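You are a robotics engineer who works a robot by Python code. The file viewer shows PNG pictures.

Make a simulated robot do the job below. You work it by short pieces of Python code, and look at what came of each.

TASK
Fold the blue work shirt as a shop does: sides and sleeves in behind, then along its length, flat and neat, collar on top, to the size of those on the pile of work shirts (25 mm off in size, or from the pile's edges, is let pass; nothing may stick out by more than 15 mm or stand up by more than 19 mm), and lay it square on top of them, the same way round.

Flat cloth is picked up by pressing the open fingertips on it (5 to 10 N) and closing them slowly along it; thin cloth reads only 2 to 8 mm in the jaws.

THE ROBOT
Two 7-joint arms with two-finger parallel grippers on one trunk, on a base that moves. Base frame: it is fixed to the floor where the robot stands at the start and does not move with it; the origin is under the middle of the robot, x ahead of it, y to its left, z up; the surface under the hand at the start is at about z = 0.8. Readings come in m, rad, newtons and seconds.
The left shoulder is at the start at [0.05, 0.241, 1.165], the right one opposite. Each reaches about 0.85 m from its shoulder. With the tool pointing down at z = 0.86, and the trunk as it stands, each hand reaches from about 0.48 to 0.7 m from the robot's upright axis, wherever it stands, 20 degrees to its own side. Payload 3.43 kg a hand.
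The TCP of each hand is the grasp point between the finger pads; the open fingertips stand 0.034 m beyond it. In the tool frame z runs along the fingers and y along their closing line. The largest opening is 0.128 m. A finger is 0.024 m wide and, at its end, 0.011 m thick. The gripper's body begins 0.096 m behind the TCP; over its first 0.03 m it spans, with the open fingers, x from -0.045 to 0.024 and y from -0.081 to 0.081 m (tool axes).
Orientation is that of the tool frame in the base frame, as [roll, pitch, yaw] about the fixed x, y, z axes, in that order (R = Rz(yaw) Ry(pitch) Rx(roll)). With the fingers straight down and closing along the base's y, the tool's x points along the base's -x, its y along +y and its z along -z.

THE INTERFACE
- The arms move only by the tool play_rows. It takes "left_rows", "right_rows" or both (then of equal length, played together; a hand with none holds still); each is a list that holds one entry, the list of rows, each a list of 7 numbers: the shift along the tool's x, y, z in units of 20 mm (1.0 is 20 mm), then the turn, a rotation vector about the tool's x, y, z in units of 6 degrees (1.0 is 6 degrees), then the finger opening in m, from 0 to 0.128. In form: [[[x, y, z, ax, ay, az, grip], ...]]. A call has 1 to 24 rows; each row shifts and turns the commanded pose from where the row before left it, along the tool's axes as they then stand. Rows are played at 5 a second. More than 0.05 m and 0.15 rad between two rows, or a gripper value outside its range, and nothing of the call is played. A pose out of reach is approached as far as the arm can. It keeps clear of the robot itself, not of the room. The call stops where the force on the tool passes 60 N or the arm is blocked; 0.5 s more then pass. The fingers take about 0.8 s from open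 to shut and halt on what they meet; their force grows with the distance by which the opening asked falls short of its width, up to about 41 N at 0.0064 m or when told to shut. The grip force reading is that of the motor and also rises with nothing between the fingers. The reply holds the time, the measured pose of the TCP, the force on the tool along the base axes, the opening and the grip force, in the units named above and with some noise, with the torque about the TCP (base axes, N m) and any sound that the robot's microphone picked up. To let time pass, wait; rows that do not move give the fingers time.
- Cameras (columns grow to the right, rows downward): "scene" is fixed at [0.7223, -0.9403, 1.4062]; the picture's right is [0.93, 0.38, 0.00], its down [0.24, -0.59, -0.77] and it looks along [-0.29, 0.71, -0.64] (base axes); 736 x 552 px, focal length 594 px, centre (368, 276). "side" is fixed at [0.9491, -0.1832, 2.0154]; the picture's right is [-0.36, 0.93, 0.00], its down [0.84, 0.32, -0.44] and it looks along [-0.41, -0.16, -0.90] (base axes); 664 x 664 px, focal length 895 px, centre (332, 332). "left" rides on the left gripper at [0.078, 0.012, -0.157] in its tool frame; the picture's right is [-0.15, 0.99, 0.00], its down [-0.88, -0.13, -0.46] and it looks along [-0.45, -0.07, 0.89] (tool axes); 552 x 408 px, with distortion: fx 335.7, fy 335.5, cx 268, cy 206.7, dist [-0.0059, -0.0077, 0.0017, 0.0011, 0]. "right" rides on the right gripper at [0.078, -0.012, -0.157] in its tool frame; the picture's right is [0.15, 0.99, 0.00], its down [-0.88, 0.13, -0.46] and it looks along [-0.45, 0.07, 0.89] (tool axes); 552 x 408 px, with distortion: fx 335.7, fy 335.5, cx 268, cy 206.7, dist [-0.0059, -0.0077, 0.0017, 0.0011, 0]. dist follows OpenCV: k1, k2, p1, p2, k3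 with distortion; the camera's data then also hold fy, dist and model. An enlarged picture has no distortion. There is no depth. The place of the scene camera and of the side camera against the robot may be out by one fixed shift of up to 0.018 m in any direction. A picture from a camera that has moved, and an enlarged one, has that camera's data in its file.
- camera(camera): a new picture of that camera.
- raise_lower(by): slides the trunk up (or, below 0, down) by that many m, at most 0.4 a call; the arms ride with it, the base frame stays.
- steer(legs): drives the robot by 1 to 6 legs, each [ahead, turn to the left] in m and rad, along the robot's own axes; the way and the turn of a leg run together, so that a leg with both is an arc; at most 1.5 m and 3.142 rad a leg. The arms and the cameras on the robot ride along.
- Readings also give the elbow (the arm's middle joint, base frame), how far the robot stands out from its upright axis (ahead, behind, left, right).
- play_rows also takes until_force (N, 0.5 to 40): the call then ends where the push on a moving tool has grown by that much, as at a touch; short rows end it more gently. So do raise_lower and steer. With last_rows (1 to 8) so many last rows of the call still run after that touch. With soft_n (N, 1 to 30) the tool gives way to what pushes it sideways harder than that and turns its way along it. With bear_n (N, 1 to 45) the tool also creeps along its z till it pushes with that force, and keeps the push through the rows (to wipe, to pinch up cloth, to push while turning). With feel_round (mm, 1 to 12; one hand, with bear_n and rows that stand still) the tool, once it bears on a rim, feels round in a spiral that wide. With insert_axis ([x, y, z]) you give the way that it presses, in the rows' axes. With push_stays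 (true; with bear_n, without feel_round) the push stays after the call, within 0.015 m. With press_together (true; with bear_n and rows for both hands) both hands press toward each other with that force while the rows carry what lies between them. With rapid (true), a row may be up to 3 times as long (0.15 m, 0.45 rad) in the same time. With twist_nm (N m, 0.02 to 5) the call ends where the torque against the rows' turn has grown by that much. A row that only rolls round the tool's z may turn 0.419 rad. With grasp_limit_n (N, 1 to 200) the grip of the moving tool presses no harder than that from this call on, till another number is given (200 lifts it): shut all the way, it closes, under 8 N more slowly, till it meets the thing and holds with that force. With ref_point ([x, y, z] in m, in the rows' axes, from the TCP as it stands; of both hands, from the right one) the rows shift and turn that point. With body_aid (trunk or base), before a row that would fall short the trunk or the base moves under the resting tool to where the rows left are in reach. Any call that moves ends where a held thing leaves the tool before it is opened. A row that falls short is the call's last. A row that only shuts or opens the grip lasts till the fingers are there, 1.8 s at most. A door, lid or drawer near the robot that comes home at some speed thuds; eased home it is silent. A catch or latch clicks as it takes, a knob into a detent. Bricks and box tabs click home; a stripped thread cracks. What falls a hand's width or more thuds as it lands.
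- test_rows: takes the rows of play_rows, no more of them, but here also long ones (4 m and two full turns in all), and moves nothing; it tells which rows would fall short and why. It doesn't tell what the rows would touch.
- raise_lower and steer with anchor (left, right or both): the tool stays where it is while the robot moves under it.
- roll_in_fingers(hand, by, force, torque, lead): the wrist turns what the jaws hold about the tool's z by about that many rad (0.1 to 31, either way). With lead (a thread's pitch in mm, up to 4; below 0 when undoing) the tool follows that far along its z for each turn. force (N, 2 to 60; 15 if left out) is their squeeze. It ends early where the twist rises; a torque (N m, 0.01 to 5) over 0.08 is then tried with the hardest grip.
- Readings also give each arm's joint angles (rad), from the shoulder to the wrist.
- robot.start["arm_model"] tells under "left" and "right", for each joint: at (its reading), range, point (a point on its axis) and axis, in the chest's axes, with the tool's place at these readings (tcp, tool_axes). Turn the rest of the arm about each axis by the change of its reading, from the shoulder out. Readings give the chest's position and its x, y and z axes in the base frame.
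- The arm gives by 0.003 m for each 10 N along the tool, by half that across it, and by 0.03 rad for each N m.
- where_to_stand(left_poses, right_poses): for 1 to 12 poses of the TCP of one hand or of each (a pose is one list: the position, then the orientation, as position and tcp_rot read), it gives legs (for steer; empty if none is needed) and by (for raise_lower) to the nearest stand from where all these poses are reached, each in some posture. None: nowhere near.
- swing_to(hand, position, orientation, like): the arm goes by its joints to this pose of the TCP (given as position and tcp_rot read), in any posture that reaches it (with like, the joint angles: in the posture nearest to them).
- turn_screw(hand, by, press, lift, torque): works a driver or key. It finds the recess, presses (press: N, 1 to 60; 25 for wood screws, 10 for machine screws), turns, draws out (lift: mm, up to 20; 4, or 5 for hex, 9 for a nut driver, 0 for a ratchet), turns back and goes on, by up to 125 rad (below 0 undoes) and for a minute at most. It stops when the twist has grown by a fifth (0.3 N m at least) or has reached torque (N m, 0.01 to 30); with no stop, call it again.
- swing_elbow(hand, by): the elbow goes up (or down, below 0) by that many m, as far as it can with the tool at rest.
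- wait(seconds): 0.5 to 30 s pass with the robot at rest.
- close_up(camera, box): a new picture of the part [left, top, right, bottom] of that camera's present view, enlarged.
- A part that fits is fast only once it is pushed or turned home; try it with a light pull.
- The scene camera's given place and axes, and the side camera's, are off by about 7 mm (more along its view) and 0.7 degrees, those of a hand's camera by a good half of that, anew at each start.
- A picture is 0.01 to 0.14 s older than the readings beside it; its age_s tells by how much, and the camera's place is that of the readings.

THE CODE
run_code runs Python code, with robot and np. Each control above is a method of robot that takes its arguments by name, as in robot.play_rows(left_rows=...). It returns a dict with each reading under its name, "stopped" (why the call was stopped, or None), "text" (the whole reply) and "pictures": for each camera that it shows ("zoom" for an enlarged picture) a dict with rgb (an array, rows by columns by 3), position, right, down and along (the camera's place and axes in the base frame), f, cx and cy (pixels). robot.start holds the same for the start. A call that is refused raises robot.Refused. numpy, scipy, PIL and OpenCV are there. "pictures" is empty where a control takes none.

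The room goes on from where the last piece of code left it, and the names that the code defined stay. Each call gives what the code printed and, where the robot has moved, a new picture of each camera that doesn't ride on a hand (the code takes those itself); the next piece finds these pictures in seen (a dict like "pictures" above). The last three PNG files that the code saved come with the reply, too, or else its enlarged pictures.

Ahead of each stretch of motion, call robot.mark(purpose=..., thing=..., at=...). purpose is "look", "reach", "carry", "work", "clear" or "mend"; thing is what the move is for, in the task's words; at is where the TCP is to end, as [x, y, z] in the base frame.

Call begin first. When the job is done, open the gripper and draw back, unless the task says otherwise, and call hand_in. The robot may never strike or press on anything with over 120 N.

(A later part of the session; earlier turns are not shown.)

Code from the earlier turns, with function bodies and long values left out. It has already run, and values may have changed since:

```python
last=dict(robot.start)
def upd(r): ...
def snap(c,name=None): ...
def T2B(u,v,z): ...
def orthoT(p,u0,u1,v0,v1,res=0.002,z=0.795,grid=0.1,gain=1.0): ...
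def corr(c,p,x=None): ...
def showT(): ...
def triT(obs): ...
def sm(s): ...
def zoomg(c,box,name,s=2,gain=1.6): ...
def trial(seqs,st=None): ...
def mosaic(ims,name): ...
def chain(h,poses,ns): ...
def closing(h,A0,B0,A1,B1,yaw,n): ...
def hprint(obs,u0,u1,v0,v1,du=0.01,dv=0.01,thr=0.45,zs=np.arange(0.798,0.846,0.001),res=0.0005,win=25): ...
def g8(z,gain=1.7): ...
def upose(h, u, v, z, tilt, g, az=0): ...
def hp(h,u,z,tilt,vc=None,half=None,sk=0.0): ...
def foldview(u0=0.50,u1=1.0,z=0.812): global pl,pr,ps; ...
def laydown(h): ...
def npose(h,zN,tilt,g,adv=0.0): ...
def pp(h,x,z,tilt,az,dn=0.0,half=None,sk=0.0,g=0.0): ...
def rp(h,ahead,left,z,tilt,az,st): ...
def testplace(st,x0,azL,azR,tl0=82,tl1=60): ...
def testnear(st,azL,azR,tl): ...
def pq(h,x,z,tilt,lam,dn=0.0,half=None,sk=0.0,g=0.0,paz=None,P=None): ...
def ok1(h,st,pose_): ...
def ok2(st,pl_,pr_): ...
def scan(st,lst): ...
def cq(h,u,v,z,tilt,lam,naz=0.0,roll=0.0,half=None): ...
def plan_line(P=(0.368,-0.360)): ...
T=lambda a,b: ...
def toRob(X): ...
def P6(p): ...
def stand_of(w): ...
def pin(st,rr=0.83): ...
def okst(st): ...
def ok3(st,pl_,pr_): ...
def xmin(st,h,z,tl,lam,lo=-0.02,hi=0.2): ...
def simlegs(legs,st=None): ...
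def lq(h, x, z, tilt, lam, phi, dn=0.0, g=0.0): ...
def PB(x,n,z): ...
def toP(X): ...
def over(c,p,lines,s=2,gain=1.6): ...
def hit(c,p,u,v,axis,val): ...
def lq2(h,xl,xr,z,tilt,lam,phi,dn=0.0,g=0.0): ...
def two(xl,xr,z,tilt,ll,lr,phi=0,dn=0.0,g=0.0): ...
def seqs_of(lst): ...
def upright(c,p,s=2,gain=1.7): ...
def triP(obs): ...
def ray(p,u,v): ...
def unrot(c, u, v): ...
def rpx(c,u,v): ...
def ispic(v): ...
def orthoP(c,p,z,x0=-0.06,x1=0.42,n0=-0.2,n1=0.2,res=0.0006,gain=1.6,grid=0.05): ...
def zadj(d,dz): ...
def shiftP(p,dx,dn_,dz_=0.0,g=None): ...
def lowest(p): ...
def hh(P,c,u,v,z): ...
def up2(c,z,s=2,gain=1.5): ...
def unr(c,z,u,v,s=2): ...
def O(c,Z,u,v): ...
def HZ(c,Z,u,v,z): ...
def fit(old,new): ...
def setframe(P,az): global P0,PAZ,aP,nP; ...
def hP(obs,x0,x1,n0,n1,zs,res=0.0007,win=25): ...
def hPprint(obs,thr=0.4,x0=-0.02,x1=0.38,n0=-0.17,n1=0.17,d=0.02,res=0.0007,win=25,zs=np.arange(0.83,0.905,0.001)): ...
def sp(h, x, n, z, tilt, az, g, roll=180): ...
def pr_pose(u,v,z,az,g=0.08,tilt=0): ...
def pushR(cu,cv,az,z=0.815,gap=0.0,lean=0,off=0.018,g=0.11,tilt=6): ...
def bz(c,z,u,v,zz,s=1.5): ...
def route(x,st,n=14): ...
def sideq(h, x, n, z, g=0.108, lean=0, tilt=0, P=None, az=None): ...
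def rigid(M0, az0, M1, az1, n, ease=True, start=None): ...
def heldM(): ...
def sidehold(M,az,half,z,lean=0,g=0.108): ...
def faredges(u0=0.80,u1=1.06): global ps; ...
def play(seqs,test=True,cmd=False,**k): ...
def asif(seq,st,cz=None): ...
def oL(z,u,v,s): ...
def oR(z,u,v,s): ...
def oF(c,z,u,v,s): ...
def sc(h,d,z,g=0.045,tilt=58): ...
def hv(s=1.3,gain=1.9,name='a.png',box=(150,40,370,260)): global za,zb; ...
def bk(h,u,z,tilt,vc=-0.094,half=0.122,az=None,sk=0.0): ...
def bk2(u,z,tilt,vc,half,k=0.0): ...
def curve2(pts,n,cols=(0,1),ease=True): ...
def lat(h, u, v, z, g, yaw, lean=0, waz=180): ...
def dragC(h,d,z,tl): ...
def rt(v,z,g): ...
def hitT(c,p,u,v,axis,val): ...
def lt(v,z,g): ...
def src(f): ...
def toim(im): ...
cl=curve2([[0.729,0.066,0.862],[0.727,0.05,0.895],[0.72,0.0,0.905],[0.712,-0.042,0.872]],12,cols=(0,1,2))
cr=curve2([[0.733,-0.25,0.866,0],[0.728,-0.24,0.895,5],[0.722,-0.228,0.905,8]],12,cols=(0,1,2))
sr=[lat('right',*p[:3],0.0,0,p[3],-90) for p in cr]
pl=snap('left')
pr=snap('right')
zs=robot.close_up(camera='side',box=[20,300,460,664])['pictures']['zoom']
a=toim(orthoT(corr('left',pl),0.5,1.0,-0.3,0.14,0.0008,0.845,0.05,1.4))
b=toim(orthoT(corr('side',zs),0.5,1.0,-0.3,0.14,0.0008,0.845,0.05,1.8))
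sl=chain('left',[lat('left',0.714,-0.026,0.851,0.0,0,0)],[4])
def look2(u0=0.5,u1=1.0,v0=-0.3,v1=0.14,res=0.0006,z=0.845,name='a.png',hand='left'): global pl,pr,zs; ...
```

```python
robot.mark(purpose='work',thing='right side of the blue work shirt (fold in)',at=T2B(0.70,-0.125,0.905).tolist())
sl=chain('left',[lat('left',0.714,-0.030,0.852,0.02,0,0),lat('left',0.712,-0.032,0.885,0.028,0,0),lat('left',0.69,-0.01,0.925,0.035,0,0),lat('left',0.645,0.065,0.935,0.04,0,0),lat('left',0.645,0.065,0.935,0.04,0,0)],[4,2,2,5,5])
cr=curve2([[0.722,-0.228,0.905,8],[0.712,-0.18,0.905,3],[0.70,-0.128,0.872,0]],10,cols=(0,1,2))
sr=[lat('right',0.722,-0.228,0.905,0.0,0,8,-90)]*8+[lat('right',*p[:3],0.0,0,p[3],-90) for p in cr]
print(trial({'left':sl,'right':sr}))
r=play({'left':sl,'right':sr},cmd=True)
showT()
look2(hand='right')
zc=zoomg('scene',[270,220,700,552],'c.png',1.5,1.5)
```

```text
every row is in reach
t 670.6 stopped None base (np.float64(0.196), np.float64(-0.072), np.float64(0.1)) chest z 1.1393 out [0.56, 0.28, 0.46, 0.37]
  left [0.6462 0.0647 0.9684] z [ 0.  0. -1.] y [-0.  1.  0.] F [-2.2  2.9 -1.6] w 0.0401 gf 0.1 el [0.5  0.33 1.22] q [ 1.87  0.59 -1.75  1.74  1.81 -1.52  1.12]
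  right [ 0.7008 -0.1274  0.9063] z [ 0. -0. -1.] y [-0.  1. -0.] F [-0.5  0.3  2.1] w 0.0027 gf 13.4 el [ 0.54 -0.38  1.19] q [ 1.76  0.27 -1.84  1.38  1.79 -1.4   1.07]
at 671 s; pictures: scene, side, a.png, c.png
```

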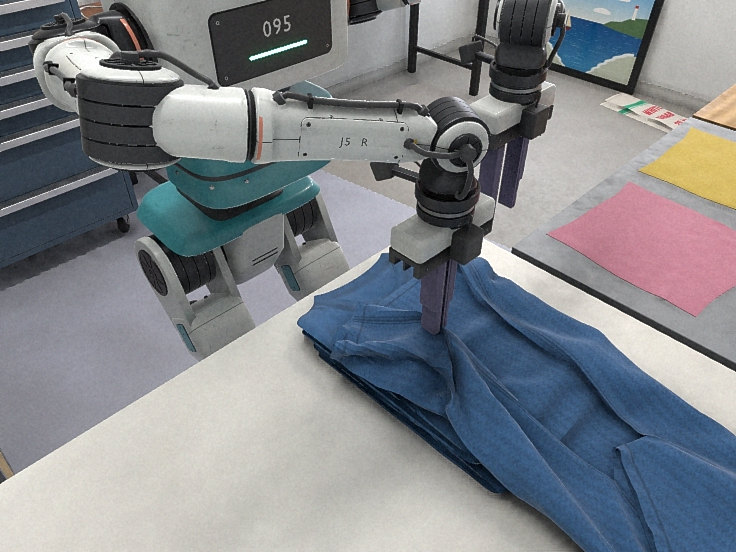

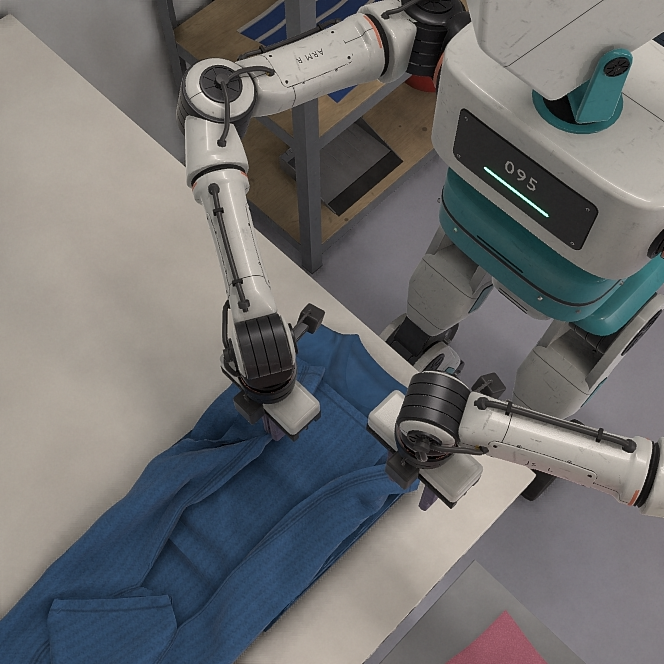

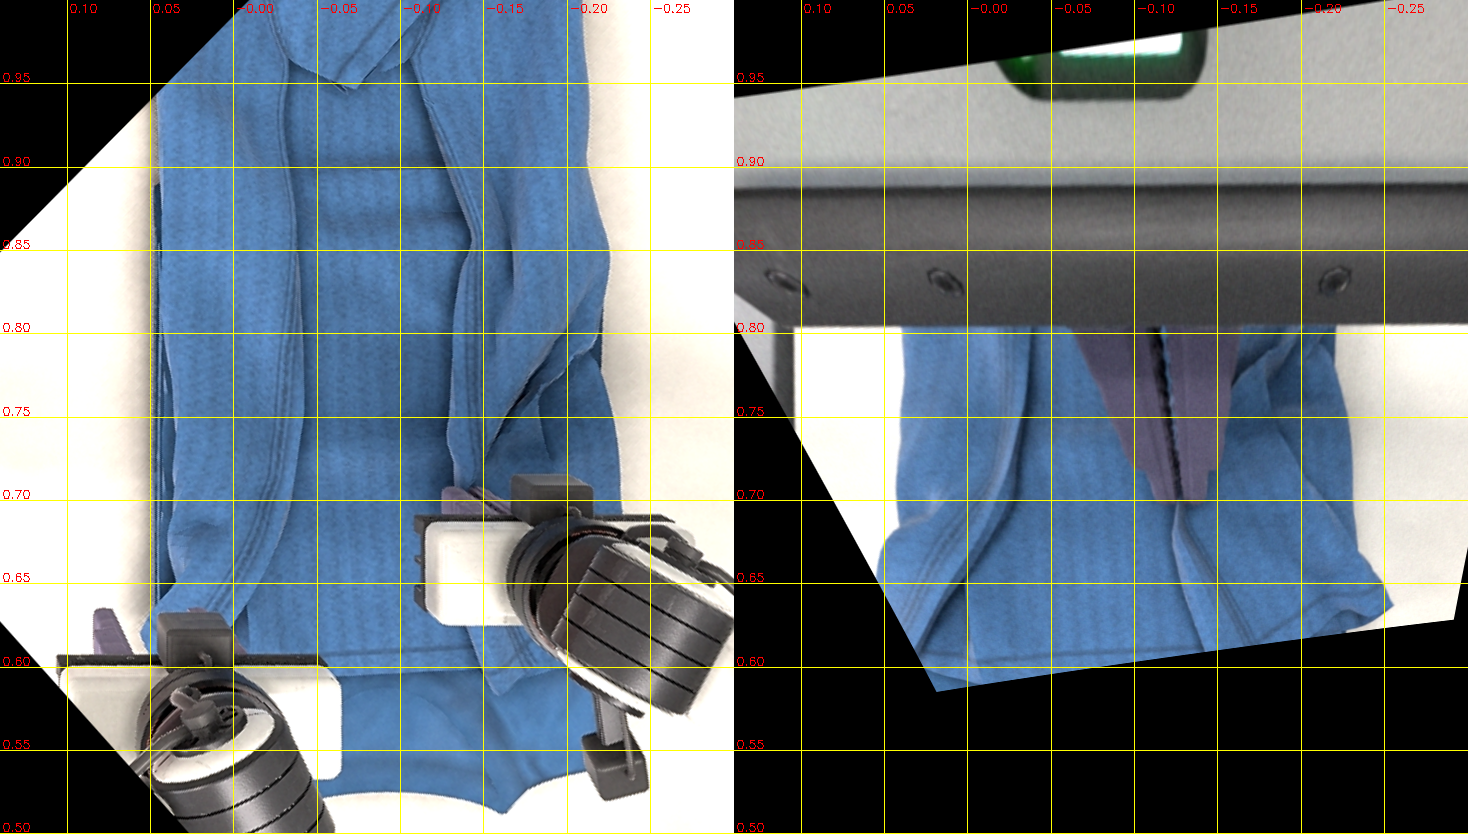

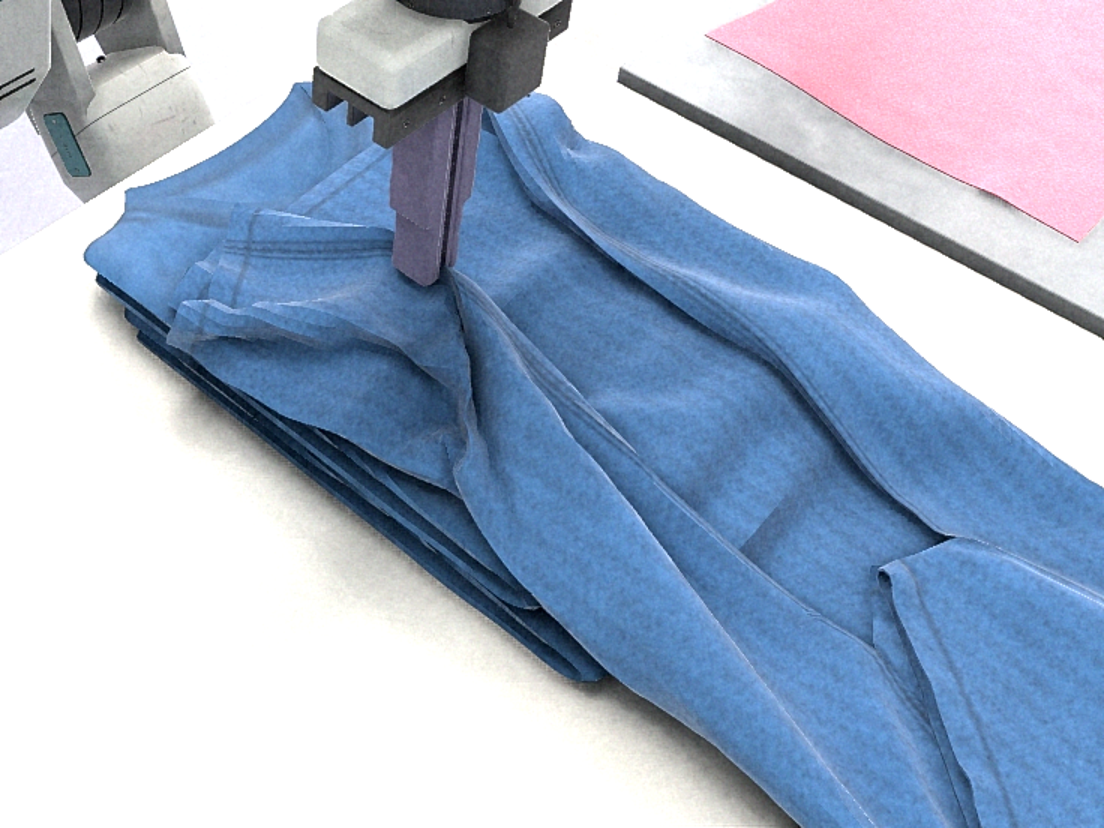

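```python
sr=chain('right',[lat('right',0.703,-0.120,0.852,0.0,0,0),lat('right',0.703,-0.118,0.852,0.02,0,0),lat('right',0.70,-0.118,0.885,0.028,0,0),lat('right',0.68,-0.14,0.925,0.035,0,0),lat('right',0.635,-0.20,0.935,0.04,0,0)],[3,4,2,2,4])
r=play({'right':sr},cmd=True)
showT()
look2(hand=None)
zc=zoomg('scene',[270,220,700,552],'c.png',1.5,1.5)
a=toim(orthoT(corr('left',pl),0.5,0.8,-0.12,0.12,0.0004,0.85,0.02,1.4))
b=toim(orthoT(corr('right',pr),0.5,0.8,-0.3,-0.06,0.0004,0.85,0.02,1.4))
mosaic([a,b],'b.png')
```

```text
t 674.8 stopped None base (np.float64(0.196), np.float64(-0.072), np.float64(0.1)) chest z 1.1392 out [0.5, 0.28, 0.46, 0.46]
  left [0.6462 0.0647 0.9685] z [ 0.  0. -1.] y [-0.  1.  0.] F [-2.   3.  -2.2] w 0.0401 gf 0.0 el [0.5  0.33 1.22] q [ 1.87  0.59 -1.75  1.74  1.81 -1.52  1.12]
  right [ 0.6354 -0.1997  0.9696] z [ 0. -0. -1.] y [-0.  1. -0.] F [0.2 0.2 0.6] w 0.0407 gf 0.1 el [ 0.5  -0.47  1.23] q [ 1.92  0.58 -1.8   1.78  1.85 -1.48  1.15]
at 675 s; pictures: scene, side, a.png, c.png, b.png
```

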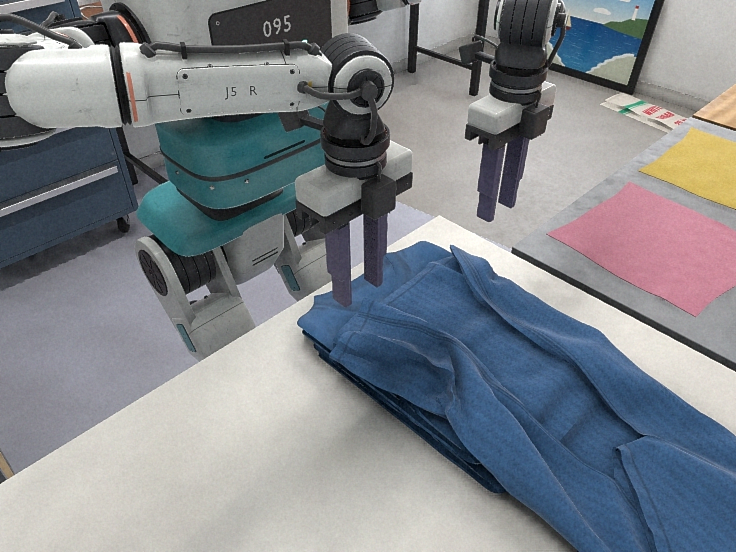

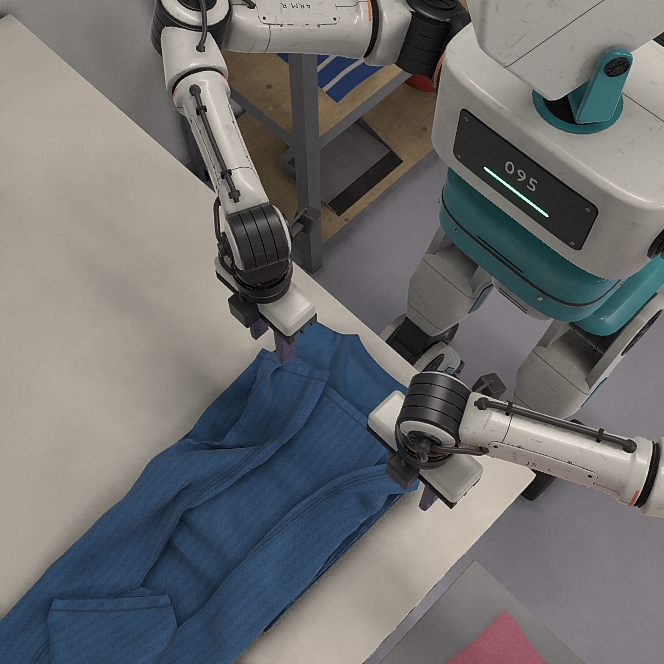

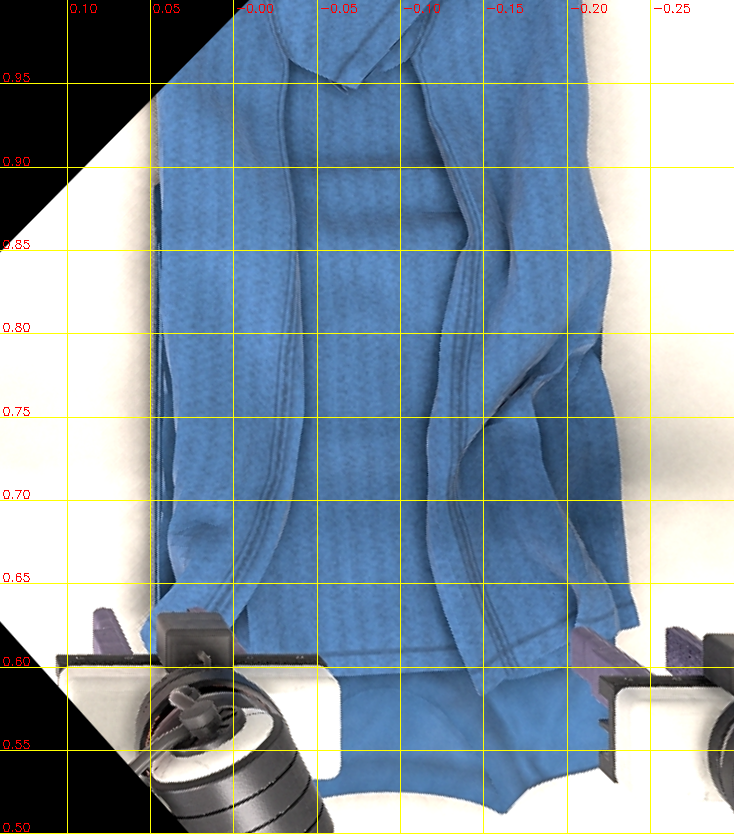

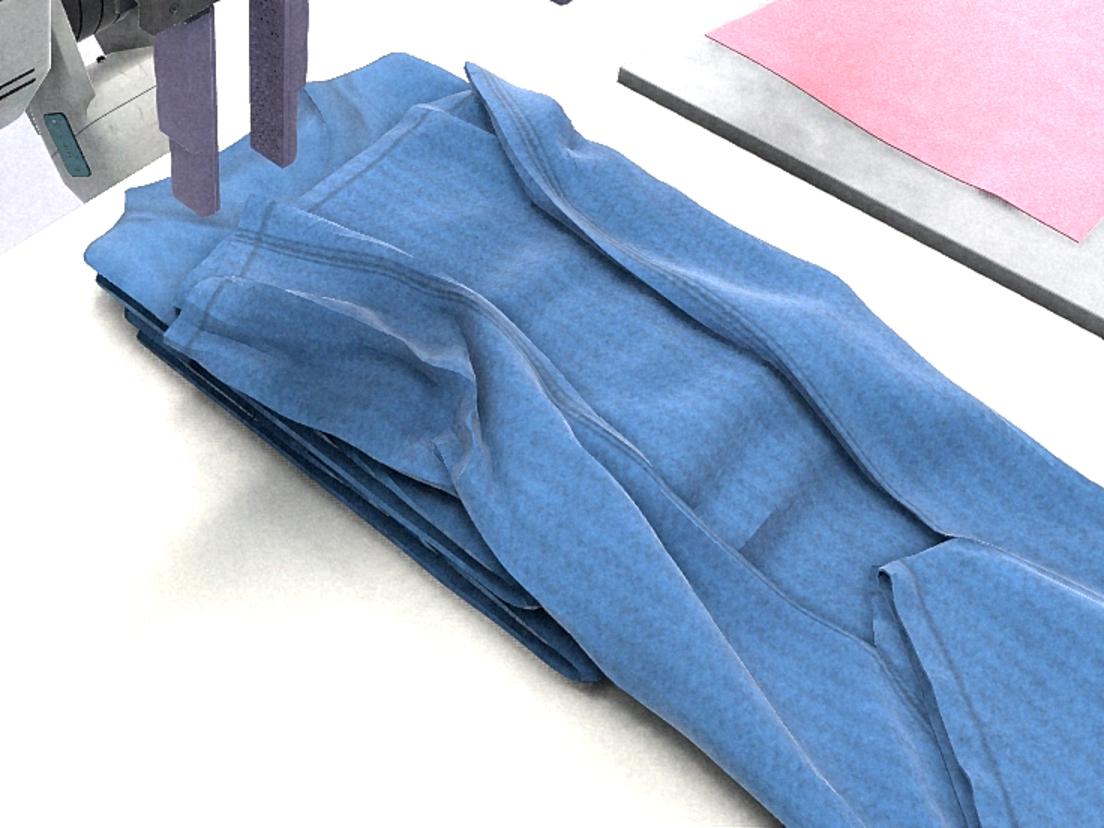

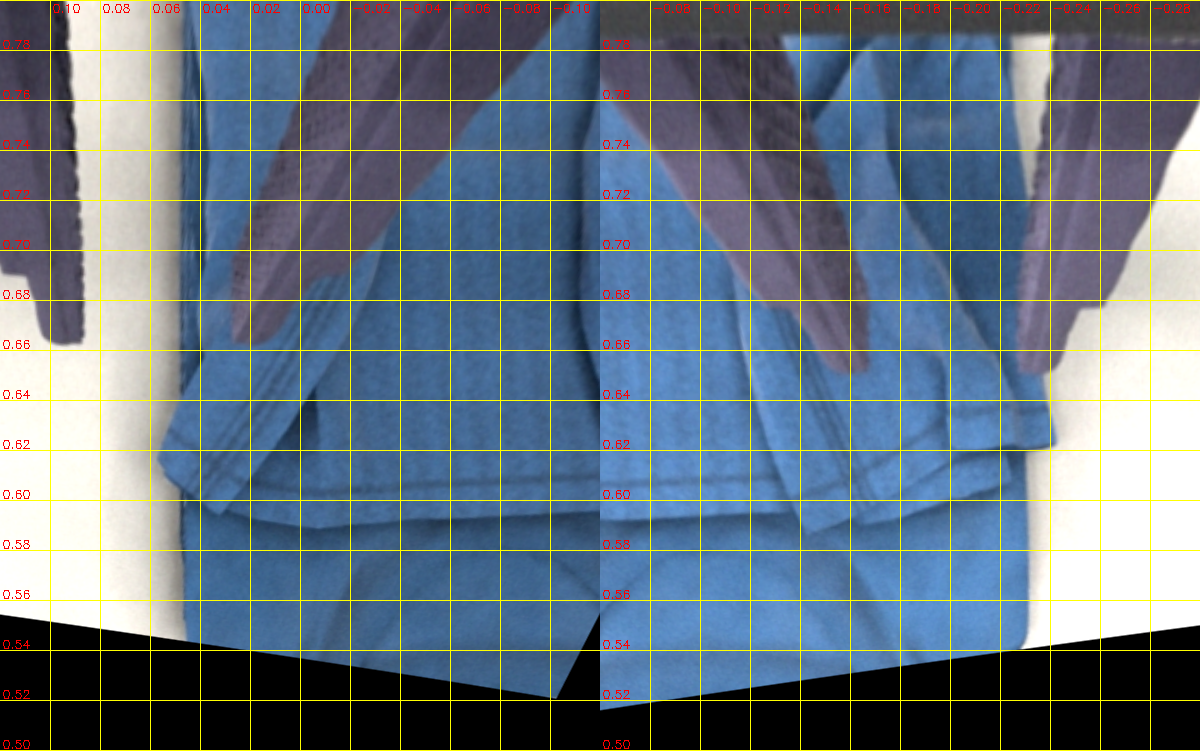

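```python
zL=robot.close_up(camera='left',box=[130,0,330,150])['pictures']['zoom']
zR=robot.close_up(camera='right',box=[190,0,390,150])['pictures']['zoom']
zC=robot.close_up(camera='scene',box=[310,225,510,375])['pictures']['zoom']
zS=robot.close_up(camera='side',box=[230,330,430,530])['pictures']['zoom']
print([z['rgb'].shape for z in (zL,zR,zC,zS)])
mosaic([g8(zL,1.4),g8(zR,1.4)],'a.png')
mosaic([g8(zC,1.6),g8(zS,2.0)],'b.png')
```

```text
[(411, 552, 3), (411, 552, 3), (552, 736, 3), (664, 664, 3)]
at 675 s; pictures: a.png, b.png
```

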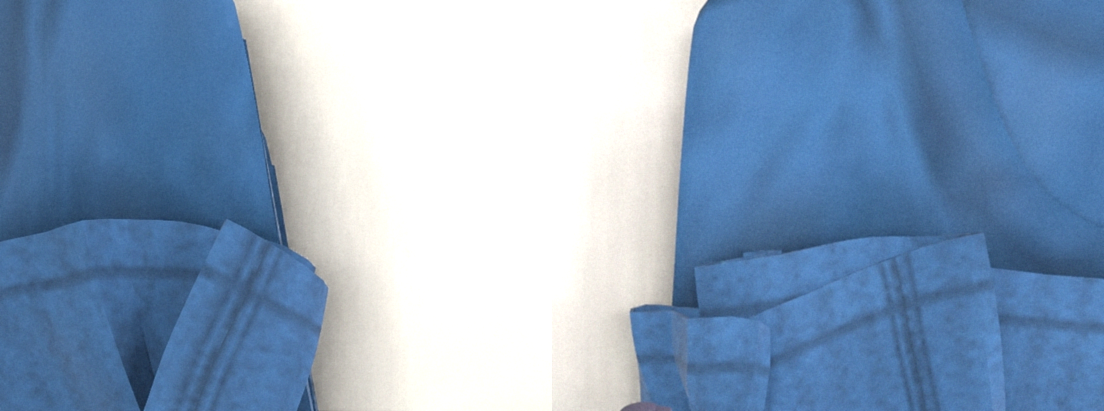

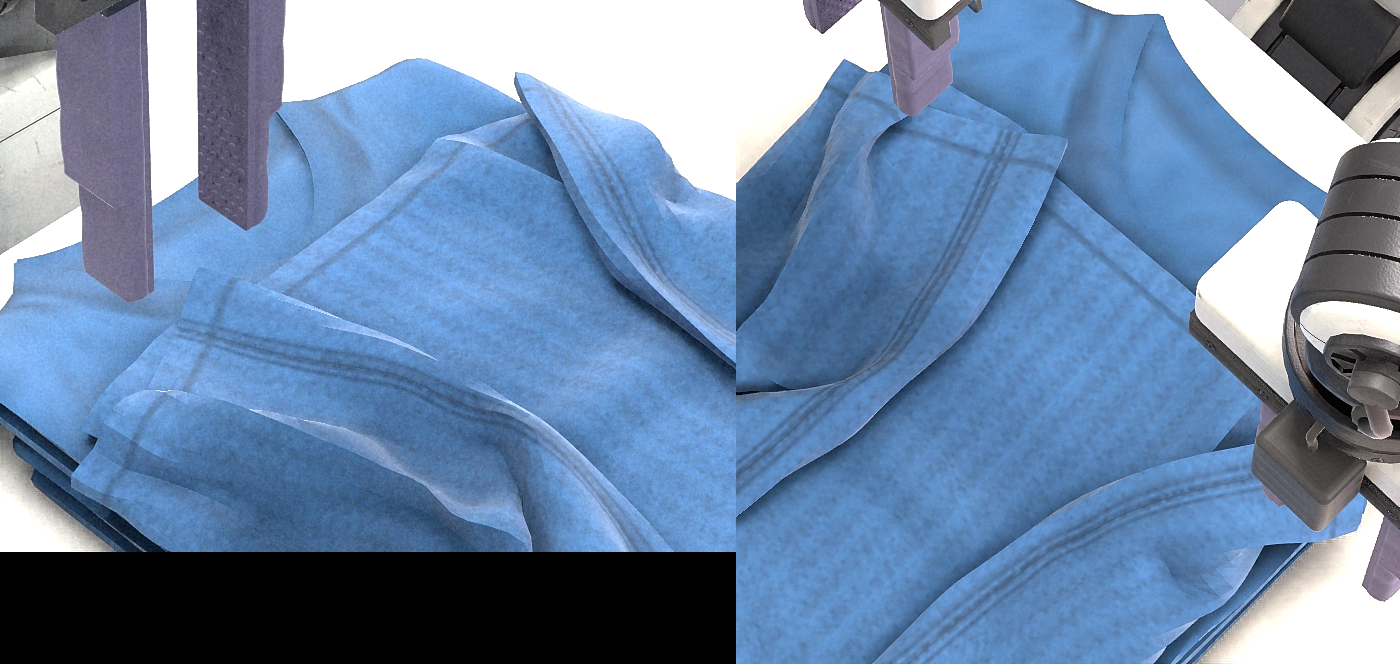

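```python
print('L corner',triT([('left',zL,226,219),('scene',zC,517,73)]))
print('R corner',triT([('right',zR,433,233),('scene',zC,199,268),('side',zS,331,138)]))
print('R lines',triT([('right',zR,346,290),('scene',zC,208,338),('side',zS,260,160)]))
print('R fold',triT([('right',zR,79,307),('side',zS,110,60),('scene',zC,72,490)]))
print('L peak',triT([('left',zL,100,219),('scene',zC,443,135)]))
zL2=robot.close_up(camera='left',box=[40,0,400,270])['pictures']['zoom']
zR2=robot.close_up(camera='right',box=[170,0,530,270])['pictures']['zoom']
_=hprint([('left',zL2),('right',zR2),('scene',zC),('side',zS)],0.57,0.72,-0.25,0.07,zs=np.arange(0.83,0.89,0.001))
```

```text
L corner (array([0.5933, 0.0332, 0.8569]), [[-2.4, -2.4], [2.2, 0.2]])
R corner (array([ 0.5858, -0.1445,  0.8551]), [[-5.1, -2.3], [1.6, -2.6], [0.3, 1.6]])
R lines (array([ 0.6085, -0.1625,  0.8435]), [[-1.3, 5.2], [0.1, 2.2], [4.1, -2.8]])
R fold (array([ 0.6242, -0.2442,  0.8376]), [[-2.2, -2.0], [-1.0, 3.1], [-1.2, -2.6]])
L peak (array([ 0.5887, -0.0057,  0.8424]), [[-4.8, -4.6], [4.2, 0.8]])
        60   50   40   30   20   10   -0  -10  -20  -30  -40  -50  -60  -70  -80  -90 -100 -110 -120 -130 -140 -150 -160 -170 -180 -190 -200 -210 -220 -230 -240
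0.710    .    .    .    .    .    .   57   53   69    .    .   42   42   41   41   41    .    .    .    .    .    .    .    .    .    .    .    .    .    .    .
0.700    .    .    .    .    .   57   58    .    .    .   81   42    .   41   41   41   41    .    .    .    .    .    .    .    .    .    .    .    .    .    .
0.690    .    .    .    .    .    .   58    .    .   53    .   42   42   41    .   82    .    .    .    .    .    .    .    .    .    .    .    .    .    .    .
0.680    .    .    .    .    .    .   70    .    .   55    .   42   43   42   41   41    .    .    .    .    .    .    .    .    .    .    .    .    .    .    .
0.670    .    .    .    .    .    .   71    .    .    .   41   41   42   42   42   41   41    .    .    .    .    .    .    .    .    .    .    .    .    .    .
0.660    .    .    .    .    .    .   71    .    .    .   41   41   41   41   43   42   41   50   50    .    .    .    .    .    .    .    .    .    .    .    .
0.650    .    .    .    .    .    .   68    .    .   43   42   41   41   41   41   42   41    .   50    .    .    .    .    .    .    .    .    .    .    .    .
0.640    .    .    .    .    .   66   79    .    .   43   42   41   41   41   41   41   41    .   50   50    .    .    .    .    .    .    .    .    .    .    .
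0.630    .    .    .    .    .    .   89   52    .    .   42   41   41   41   41   41   41   41   50    .    .    .    .    .    .    .    .    .    .    .    .
0.620    .    .    .    .    .    .   46   52    .    .    .   41   41   41   42   42   41   42    .   52    .    .    .    .    .    .    .    .    .    .    .
0.610    .    .    .    .    .    .   32    .   47   46   46   45   44   43   43   43   43   43    .    .    .    .    .    .    .    .    .    .    .    .    .
0.600    .    .    .    .    .    .   35    .   50   46    .    .   41   41   41   41   41   41   41    .    .    .    .    .    .    .    .    .    .    .    .
0.590    .    .    .    .    .   40   30   45    .    .    .   41   41   41   40   40   40   40   41    .    .    .    .    .   43   43    .    .    .    .    .
0.580    .    .    .    .    .    .   40    .    .    .    .    .    .    .    .    .    .    .    .    .    .    .    .    .    .    .    .    .    .    .    .
at 675 s; pictures: 2863_zoom.png, 2864_zoom.png
```

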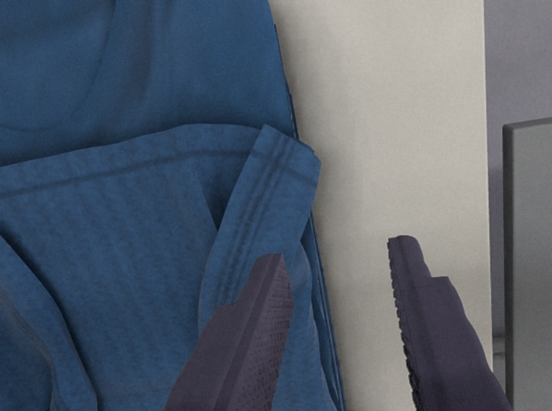

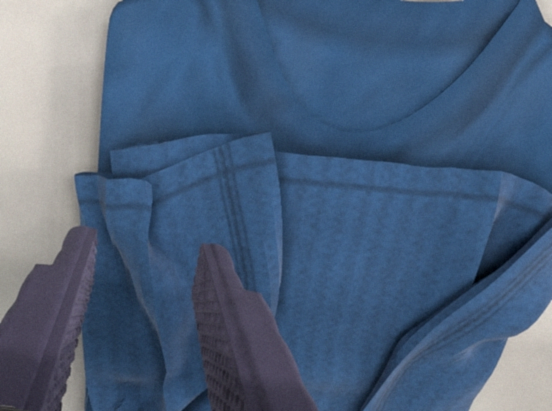

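```python
zL=robot.close_up(camera='left',box=[160,60,300,164])['pictures']['zoom']
zC=robot.close_up(camera='scene',box=[420,232,520,307])['pictures']['zoom']
mosaic([g8(zL,1.5),g8(zC,1.6)],'a.png')
_=hprint([('left',zL),('scene',zC)],0.585,0.68,-0.03,0.07,du=0.005,dv=0.005,zs=np.arange(0.835,0.89,0.001),thr=0.4,win=17)
zR=robot.close_up(camera='right',box=[230,60,390,180])['pictures']['zoom']
zC2=robot.close_up(camera='scene',box=[320,285,440,375])['pictures']['zoom']
zS=robot.close_up(camera='side',box=[250,340,360,450])['pictures']['zoom']
_=hprint([('right',zR),('scene',zC2),('side',zS)],0.58,0.68,-0.21,-0.11,du=0.005,dv=0.005,zs=np.arange(0.835,0.89,0.001),thr=0.4,win=17)
```

```text
65   60   55   50   45   40   35   30   25   20   15   10    5    0   -5  -10  -15  -20  -25
0.675    .    .   64    .   35   36   43   45    .   35    .    .    .    .    .    .    .    .    .
0.670   58   59   59   60    .    .   41   57    .    .    .   35    .    .    .    .    .    .    .
0.665   61   48   57   39    .    .   75   46   46    .    .   71    .    .    .   46   47   38    .
0.660   89   35   43   44   52   71   38   58   46   72   75   79   36   36    .    .   57   38   70
0.655   49   41   48   59   54   62   44   44   56   65   75   78   36   36   35   35   65   66   78
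0.650   68   44   49   49   72   45   68   71   89   66   67   35   54   38   35    .    .   48   48
0.645   68   45   67   49   89   89   62   50   89   90   60   61   61   61   62   52   38   79   88
0.640   68   72   87   45   64   87   49   50   50   59   60   61   62   80   78   81   81   83   87
0.635   83   72   85   86   51   48   45   50   50   58   66   61   61   61   83   83   82   87    .
0.630   80   81   72   72   52   89   78   55   56   58   80   61   61   62   85   52   84   41   40
0.625   68   89   38   60   81   81   79   54   55   42   59   60   80   35   35   52   55   40   40
0.620    .   86   86   86   86   81   79   54   55   57   59   59   89   48   51   80   83   50   52
0.615   82   81   86   86   60   43   44   54   55   57   58   72   90   36   45   79   82   85    .
0.610   38   80    .   77   87   43   51   53   55   56   57   43   90   43   44   78   81   35   37
0.605   67   78   78   77   43   87   88   53   35   36    .   43   88   55   77   77   81   73   37
0.600   65   70   46   45   45   78   80   90   40   40   36   42   83   39   35   78   82   50   49
0.595   62   65   44   45   78   78    .   82   40   84   40   69   77   41   54   77   77   55    .
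0.590   60   62   46   45   45   79   53   83   40   40   40   40   41   41   73   74   78   52    .
      -115 -120 -125 -130 -135 -140 -145 -150 -155 -160 -165 -170 -175 -180 -185 -190 -195 -200 -205
0.675    .    .    .    .    .    .    .    .    .    .    .    .    .    .    .    .    .    .    .
0.670    .    .    .    .    .    .    .    .    .    .    .    .    .    .    .    .    .    .    .
0.665    .    .    .    .    .    .    .    .    .    .    .    .   36    .    .    .    .    .    .
0.660    .    .    .    .    .    .    .   48    .    .    .   46   48   49   56    .    .    .    .
0.655   50   50    .   57   54   53   52   47    .    .    .   55   48   49   40   53   70   71    .
0.650   50   50   50    .   55   53    .   47   46    .    .   55    .    .    .   70   70   70   67
0.645   59   50   50    .   55   51    .   47   46   45   45   46    .   50   50   61   61    .   66
0.640   60   60   50    .   55   51   53   46   46   45   45   45   47   49   50   60    .    .   63
0.635   61   61   50   51   54   51   50   64   46   45   45   45   47   48   49   54    .    .   62
0.630   42    .   51   51   54   54   49   51   46   45   45   46   46   48   51   53    .    .   61
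0.625   42   87   51   52   54   53   49   49   51   45   45   46   48   49   51   52    .    .   86
0.620   42   42   52   52   53   54   52   48   51   46   45   47   49   49   49   50    .    .   39
0.615   43   44    .   52   53   54   52   50   47   46   46   47   48   48   48   48   64   83    .
0.610   43   44   43    .   54   53   52   51   51   50   46   46   47   47   47    .    .   38    .
0.605   42   42   42   57   54   54   55   52   51   50   50   45   45    .   44   44   45   45    .
0.600   41   40   41   41    .   56   55   53   51   47   46   45   45   44   43   44   45   45   45
0.595   40   40   41    .    .   57   55   54   50   46   42   42   43   43   43   44   45   45   43
0.590   39   38    .    .   59   57    .   75   50   46   42   42   43   43   46   42   38   37   35
0.585   38   37   39   38   35   79   79    .   48   46   45   39   39   42   47   49   36   35   35
at 675 s; pictures: a.png
```

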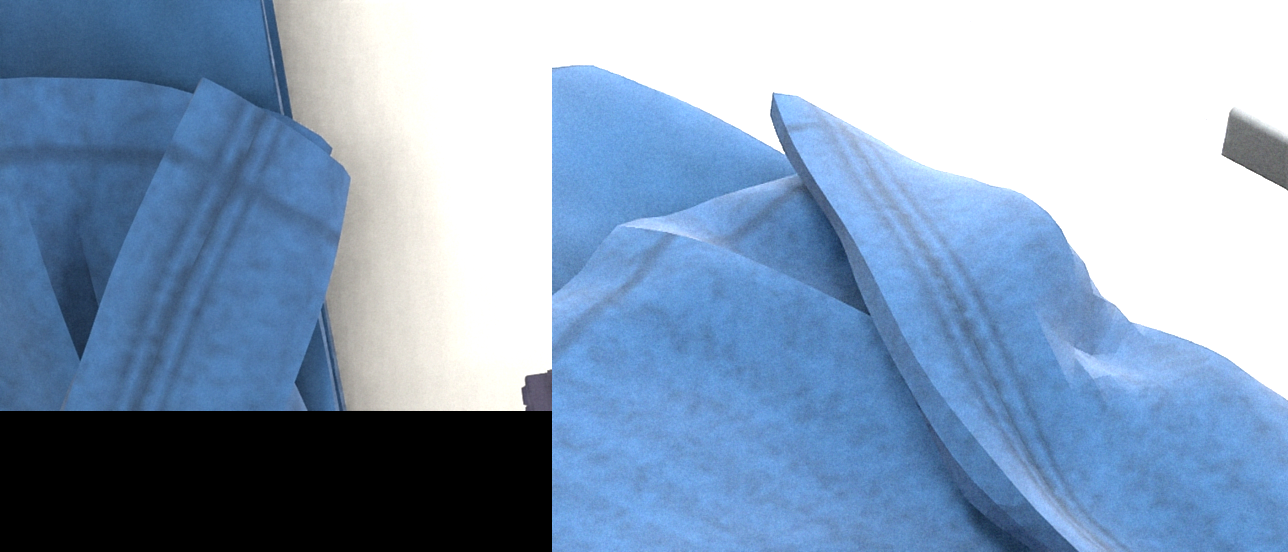

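```python
robot.mark(purpose='reach',thing='left hem corner of the blue work shirt',at=T2B(0.609,0.033,0.8825).tolist())
sl=chain('left',[lat('left',0.612,0.036,0.885,0.025,-38,0),lat('left',0.6094,0.0327,0.8485,0.025,-38,0)],[6,4])
sr=chain('right',[lat('right',0.612,-0.215,0.905,0.03,15,12,-90)],[10])
print(trial({'left':sl,'right':sr}))
r=play({'left':sl,'right':sr},cmd=True)
showT()
hv(1.3,1.5)
zC=zoomg('scene',[400,215,540,320],'c.png',1.3,1.5)
```

```text
every row is in reach
t 677.3 stopped None base (np.float64(0.196), np.float64(-0.072), np.float64(0.1)) chest z 1.1392 out [0.48, 0.28, 0.45, 0.52]
  left [0.6111 0.0326 0.8824] z [ 0.01  0.   -1.  ] y [0.62 0.79 0.01] F [-2.1  4.1  0.4] w 0.0252 gf 0.0 el [0.51 0.31 1.17] q [ 1.71  0.54 -1.8   1.87  1.63 -1.38  0.65]
  right [ 0.6122 -0.222   0.9389] z [ 0.01  0.21 -0.98] y [-0.26  0.95  0.2 ] F [1.2 0.4 1.2] w 0.0317 gf 0.2 el [ 0.46 -0.53  1.19] q [ 1.83  0.83 -1.78  1.96  1.81 -1.3   0.83]
at 677 s; pictures: scene, side, a.png, c.png
```

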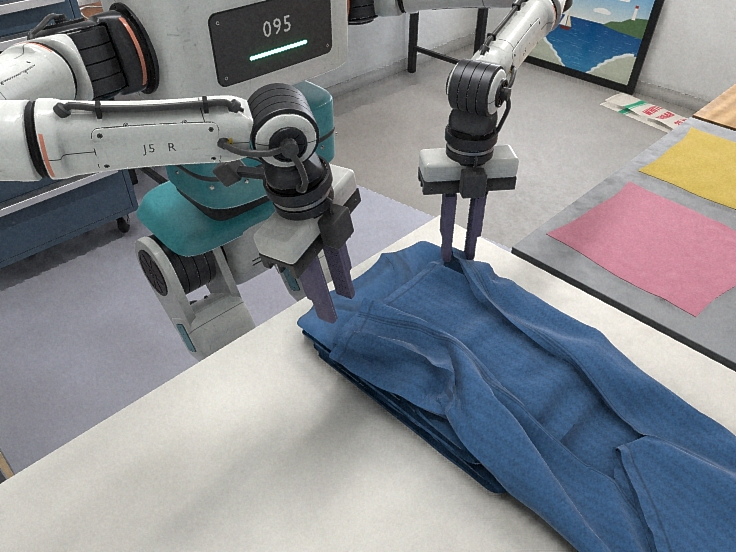

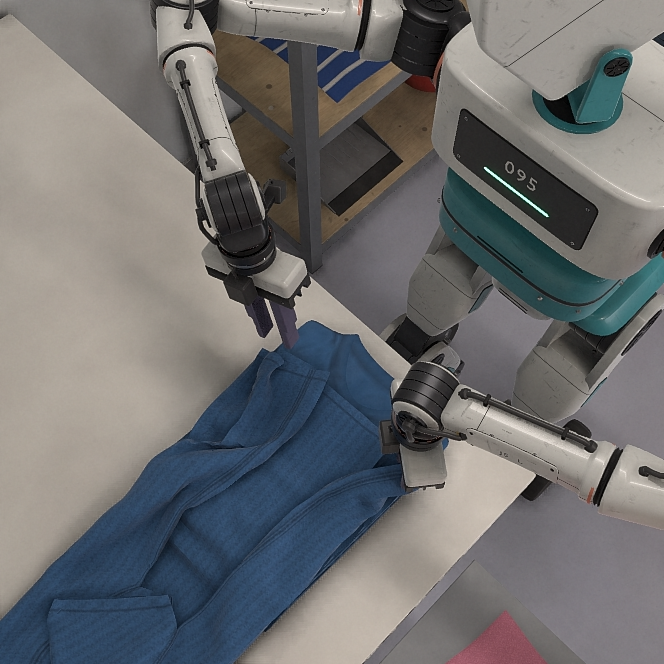

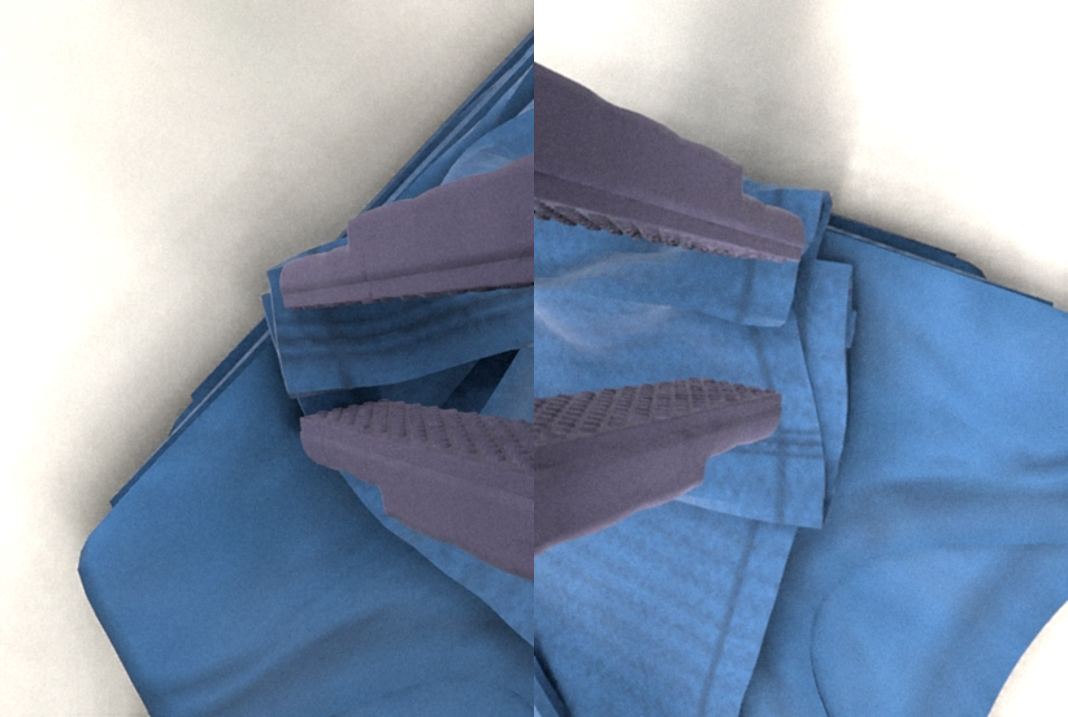

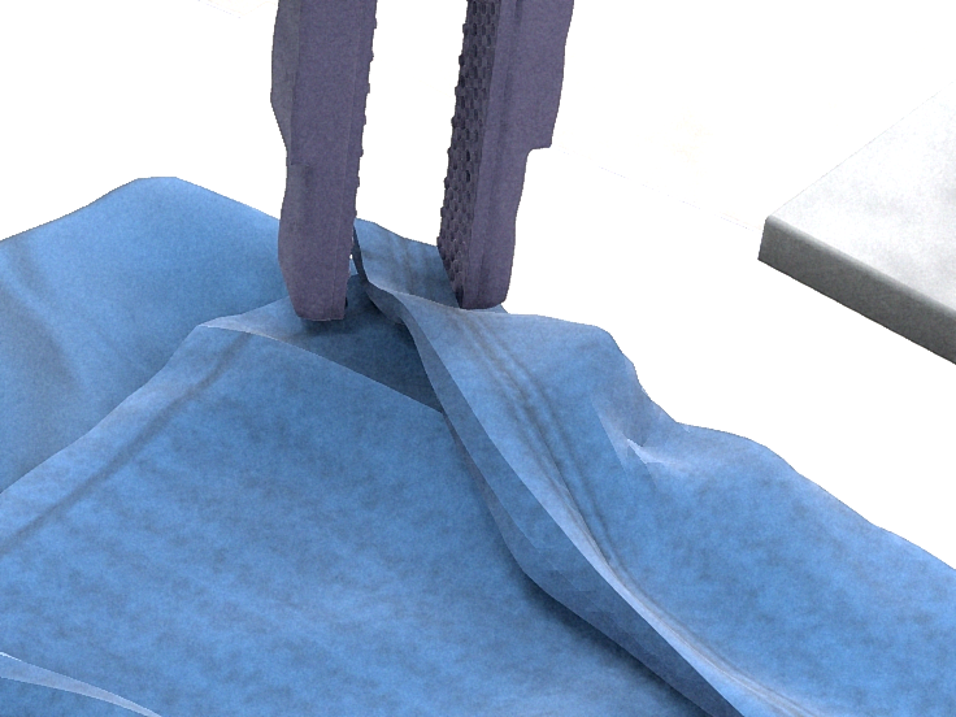

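```python
robot.mark(purpose='work',thing='left hem corner of the blue work shirt (fold in)',at=T2B(0.585,-0.025,0.89).tolist())
sl=chain('left',[lat('left',0.608,0.0315,0.846,0.025,-38,0),lat('left',0.608,0.0315,0.846,0.0,-38,0),lat('left',0.608,0.0315,0.846,0.0,-38,0)],[1,3,4])
r=play({'left':sl},cmd=True)
showT()
if last['left_grip_width']>0.006:
    upd(robot.wait(seconds=0.5)); print(last['left_grip_width'])
cl=curve2([[0.608,0.0315,0.846,-38],[0.598,0.022,0.868,-25],[0.588,-0.012,0.866,-5]],7,cols=(0,1,2))
sl=[lat('left',*p[:3],0.0,p[3],0) for p in cl]
r=play({'left':sl},cmd=True)
showT()
look2(hand='left')
zc=zoomg('scene',[270,200,700,532],'c.png',1.5,1.5)
```

```text
t 680.3 stopped None base (np.float64(0.196), np.float64(-0.072), np.float64(0.1)) chest z 1.1392 out [0.48, 0.28, 0.44, 0.52]
  left [0.6098 0.031  0.8801] z [ 0. -0. -1.] y [0.62 0.79 0.  ] F [-1.6  4.5 -0.1] w 0.0025 gf 13.7 el [0.51 0.31 1.17] q [ 1.7   0.54 -1.8   1.87  1.63 -1.38  0.65]
  right [ 0.6123 -0.222   0.9389] z [ 0.01  0.21 -0.98] y [-0.25  0.95  0.2 ] F [1.1 0.4 1.3] w 0.0317 gf 0.0 el [ 0.46 -0.53  1.19] q [ 1.83  0.83 -1.78  1.96  1.81 -1.3   0.83]
t 682.2 stopped None base (np.float64(0.196), np.float64(-0.072), np.float64(0.1)) chest z 1.1397 out [0.47, 0.28, 0.41, 0.52]
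  left [ 0.5896 -0.0124  0.8991] z [ 0.01 -0.   -1.  ] y [ 0.09  1.   -0.  ] F [-1.2  3.9 -0.4] w 0.0025 gf 13.0 el [0.53 0.28 1.19] q [ 1.75  0.42 -1.78  1.88  1.68 -1.38  1.35]
  right [ 0.6124 -0.2218  0.939 ] z [ 0.01  0.2  -0.98] y [-0.25  0.95  0.2 ] F [0.7 0.3 1.3] w 0.0317 gf 0.1 el [ 0.46 -0.53  1.19] q [ 1.83  0.83 -1.78  1.96  1.81 -1.3   0.83]
at 682 s; pictures: scene, side, a.png, c.png
```

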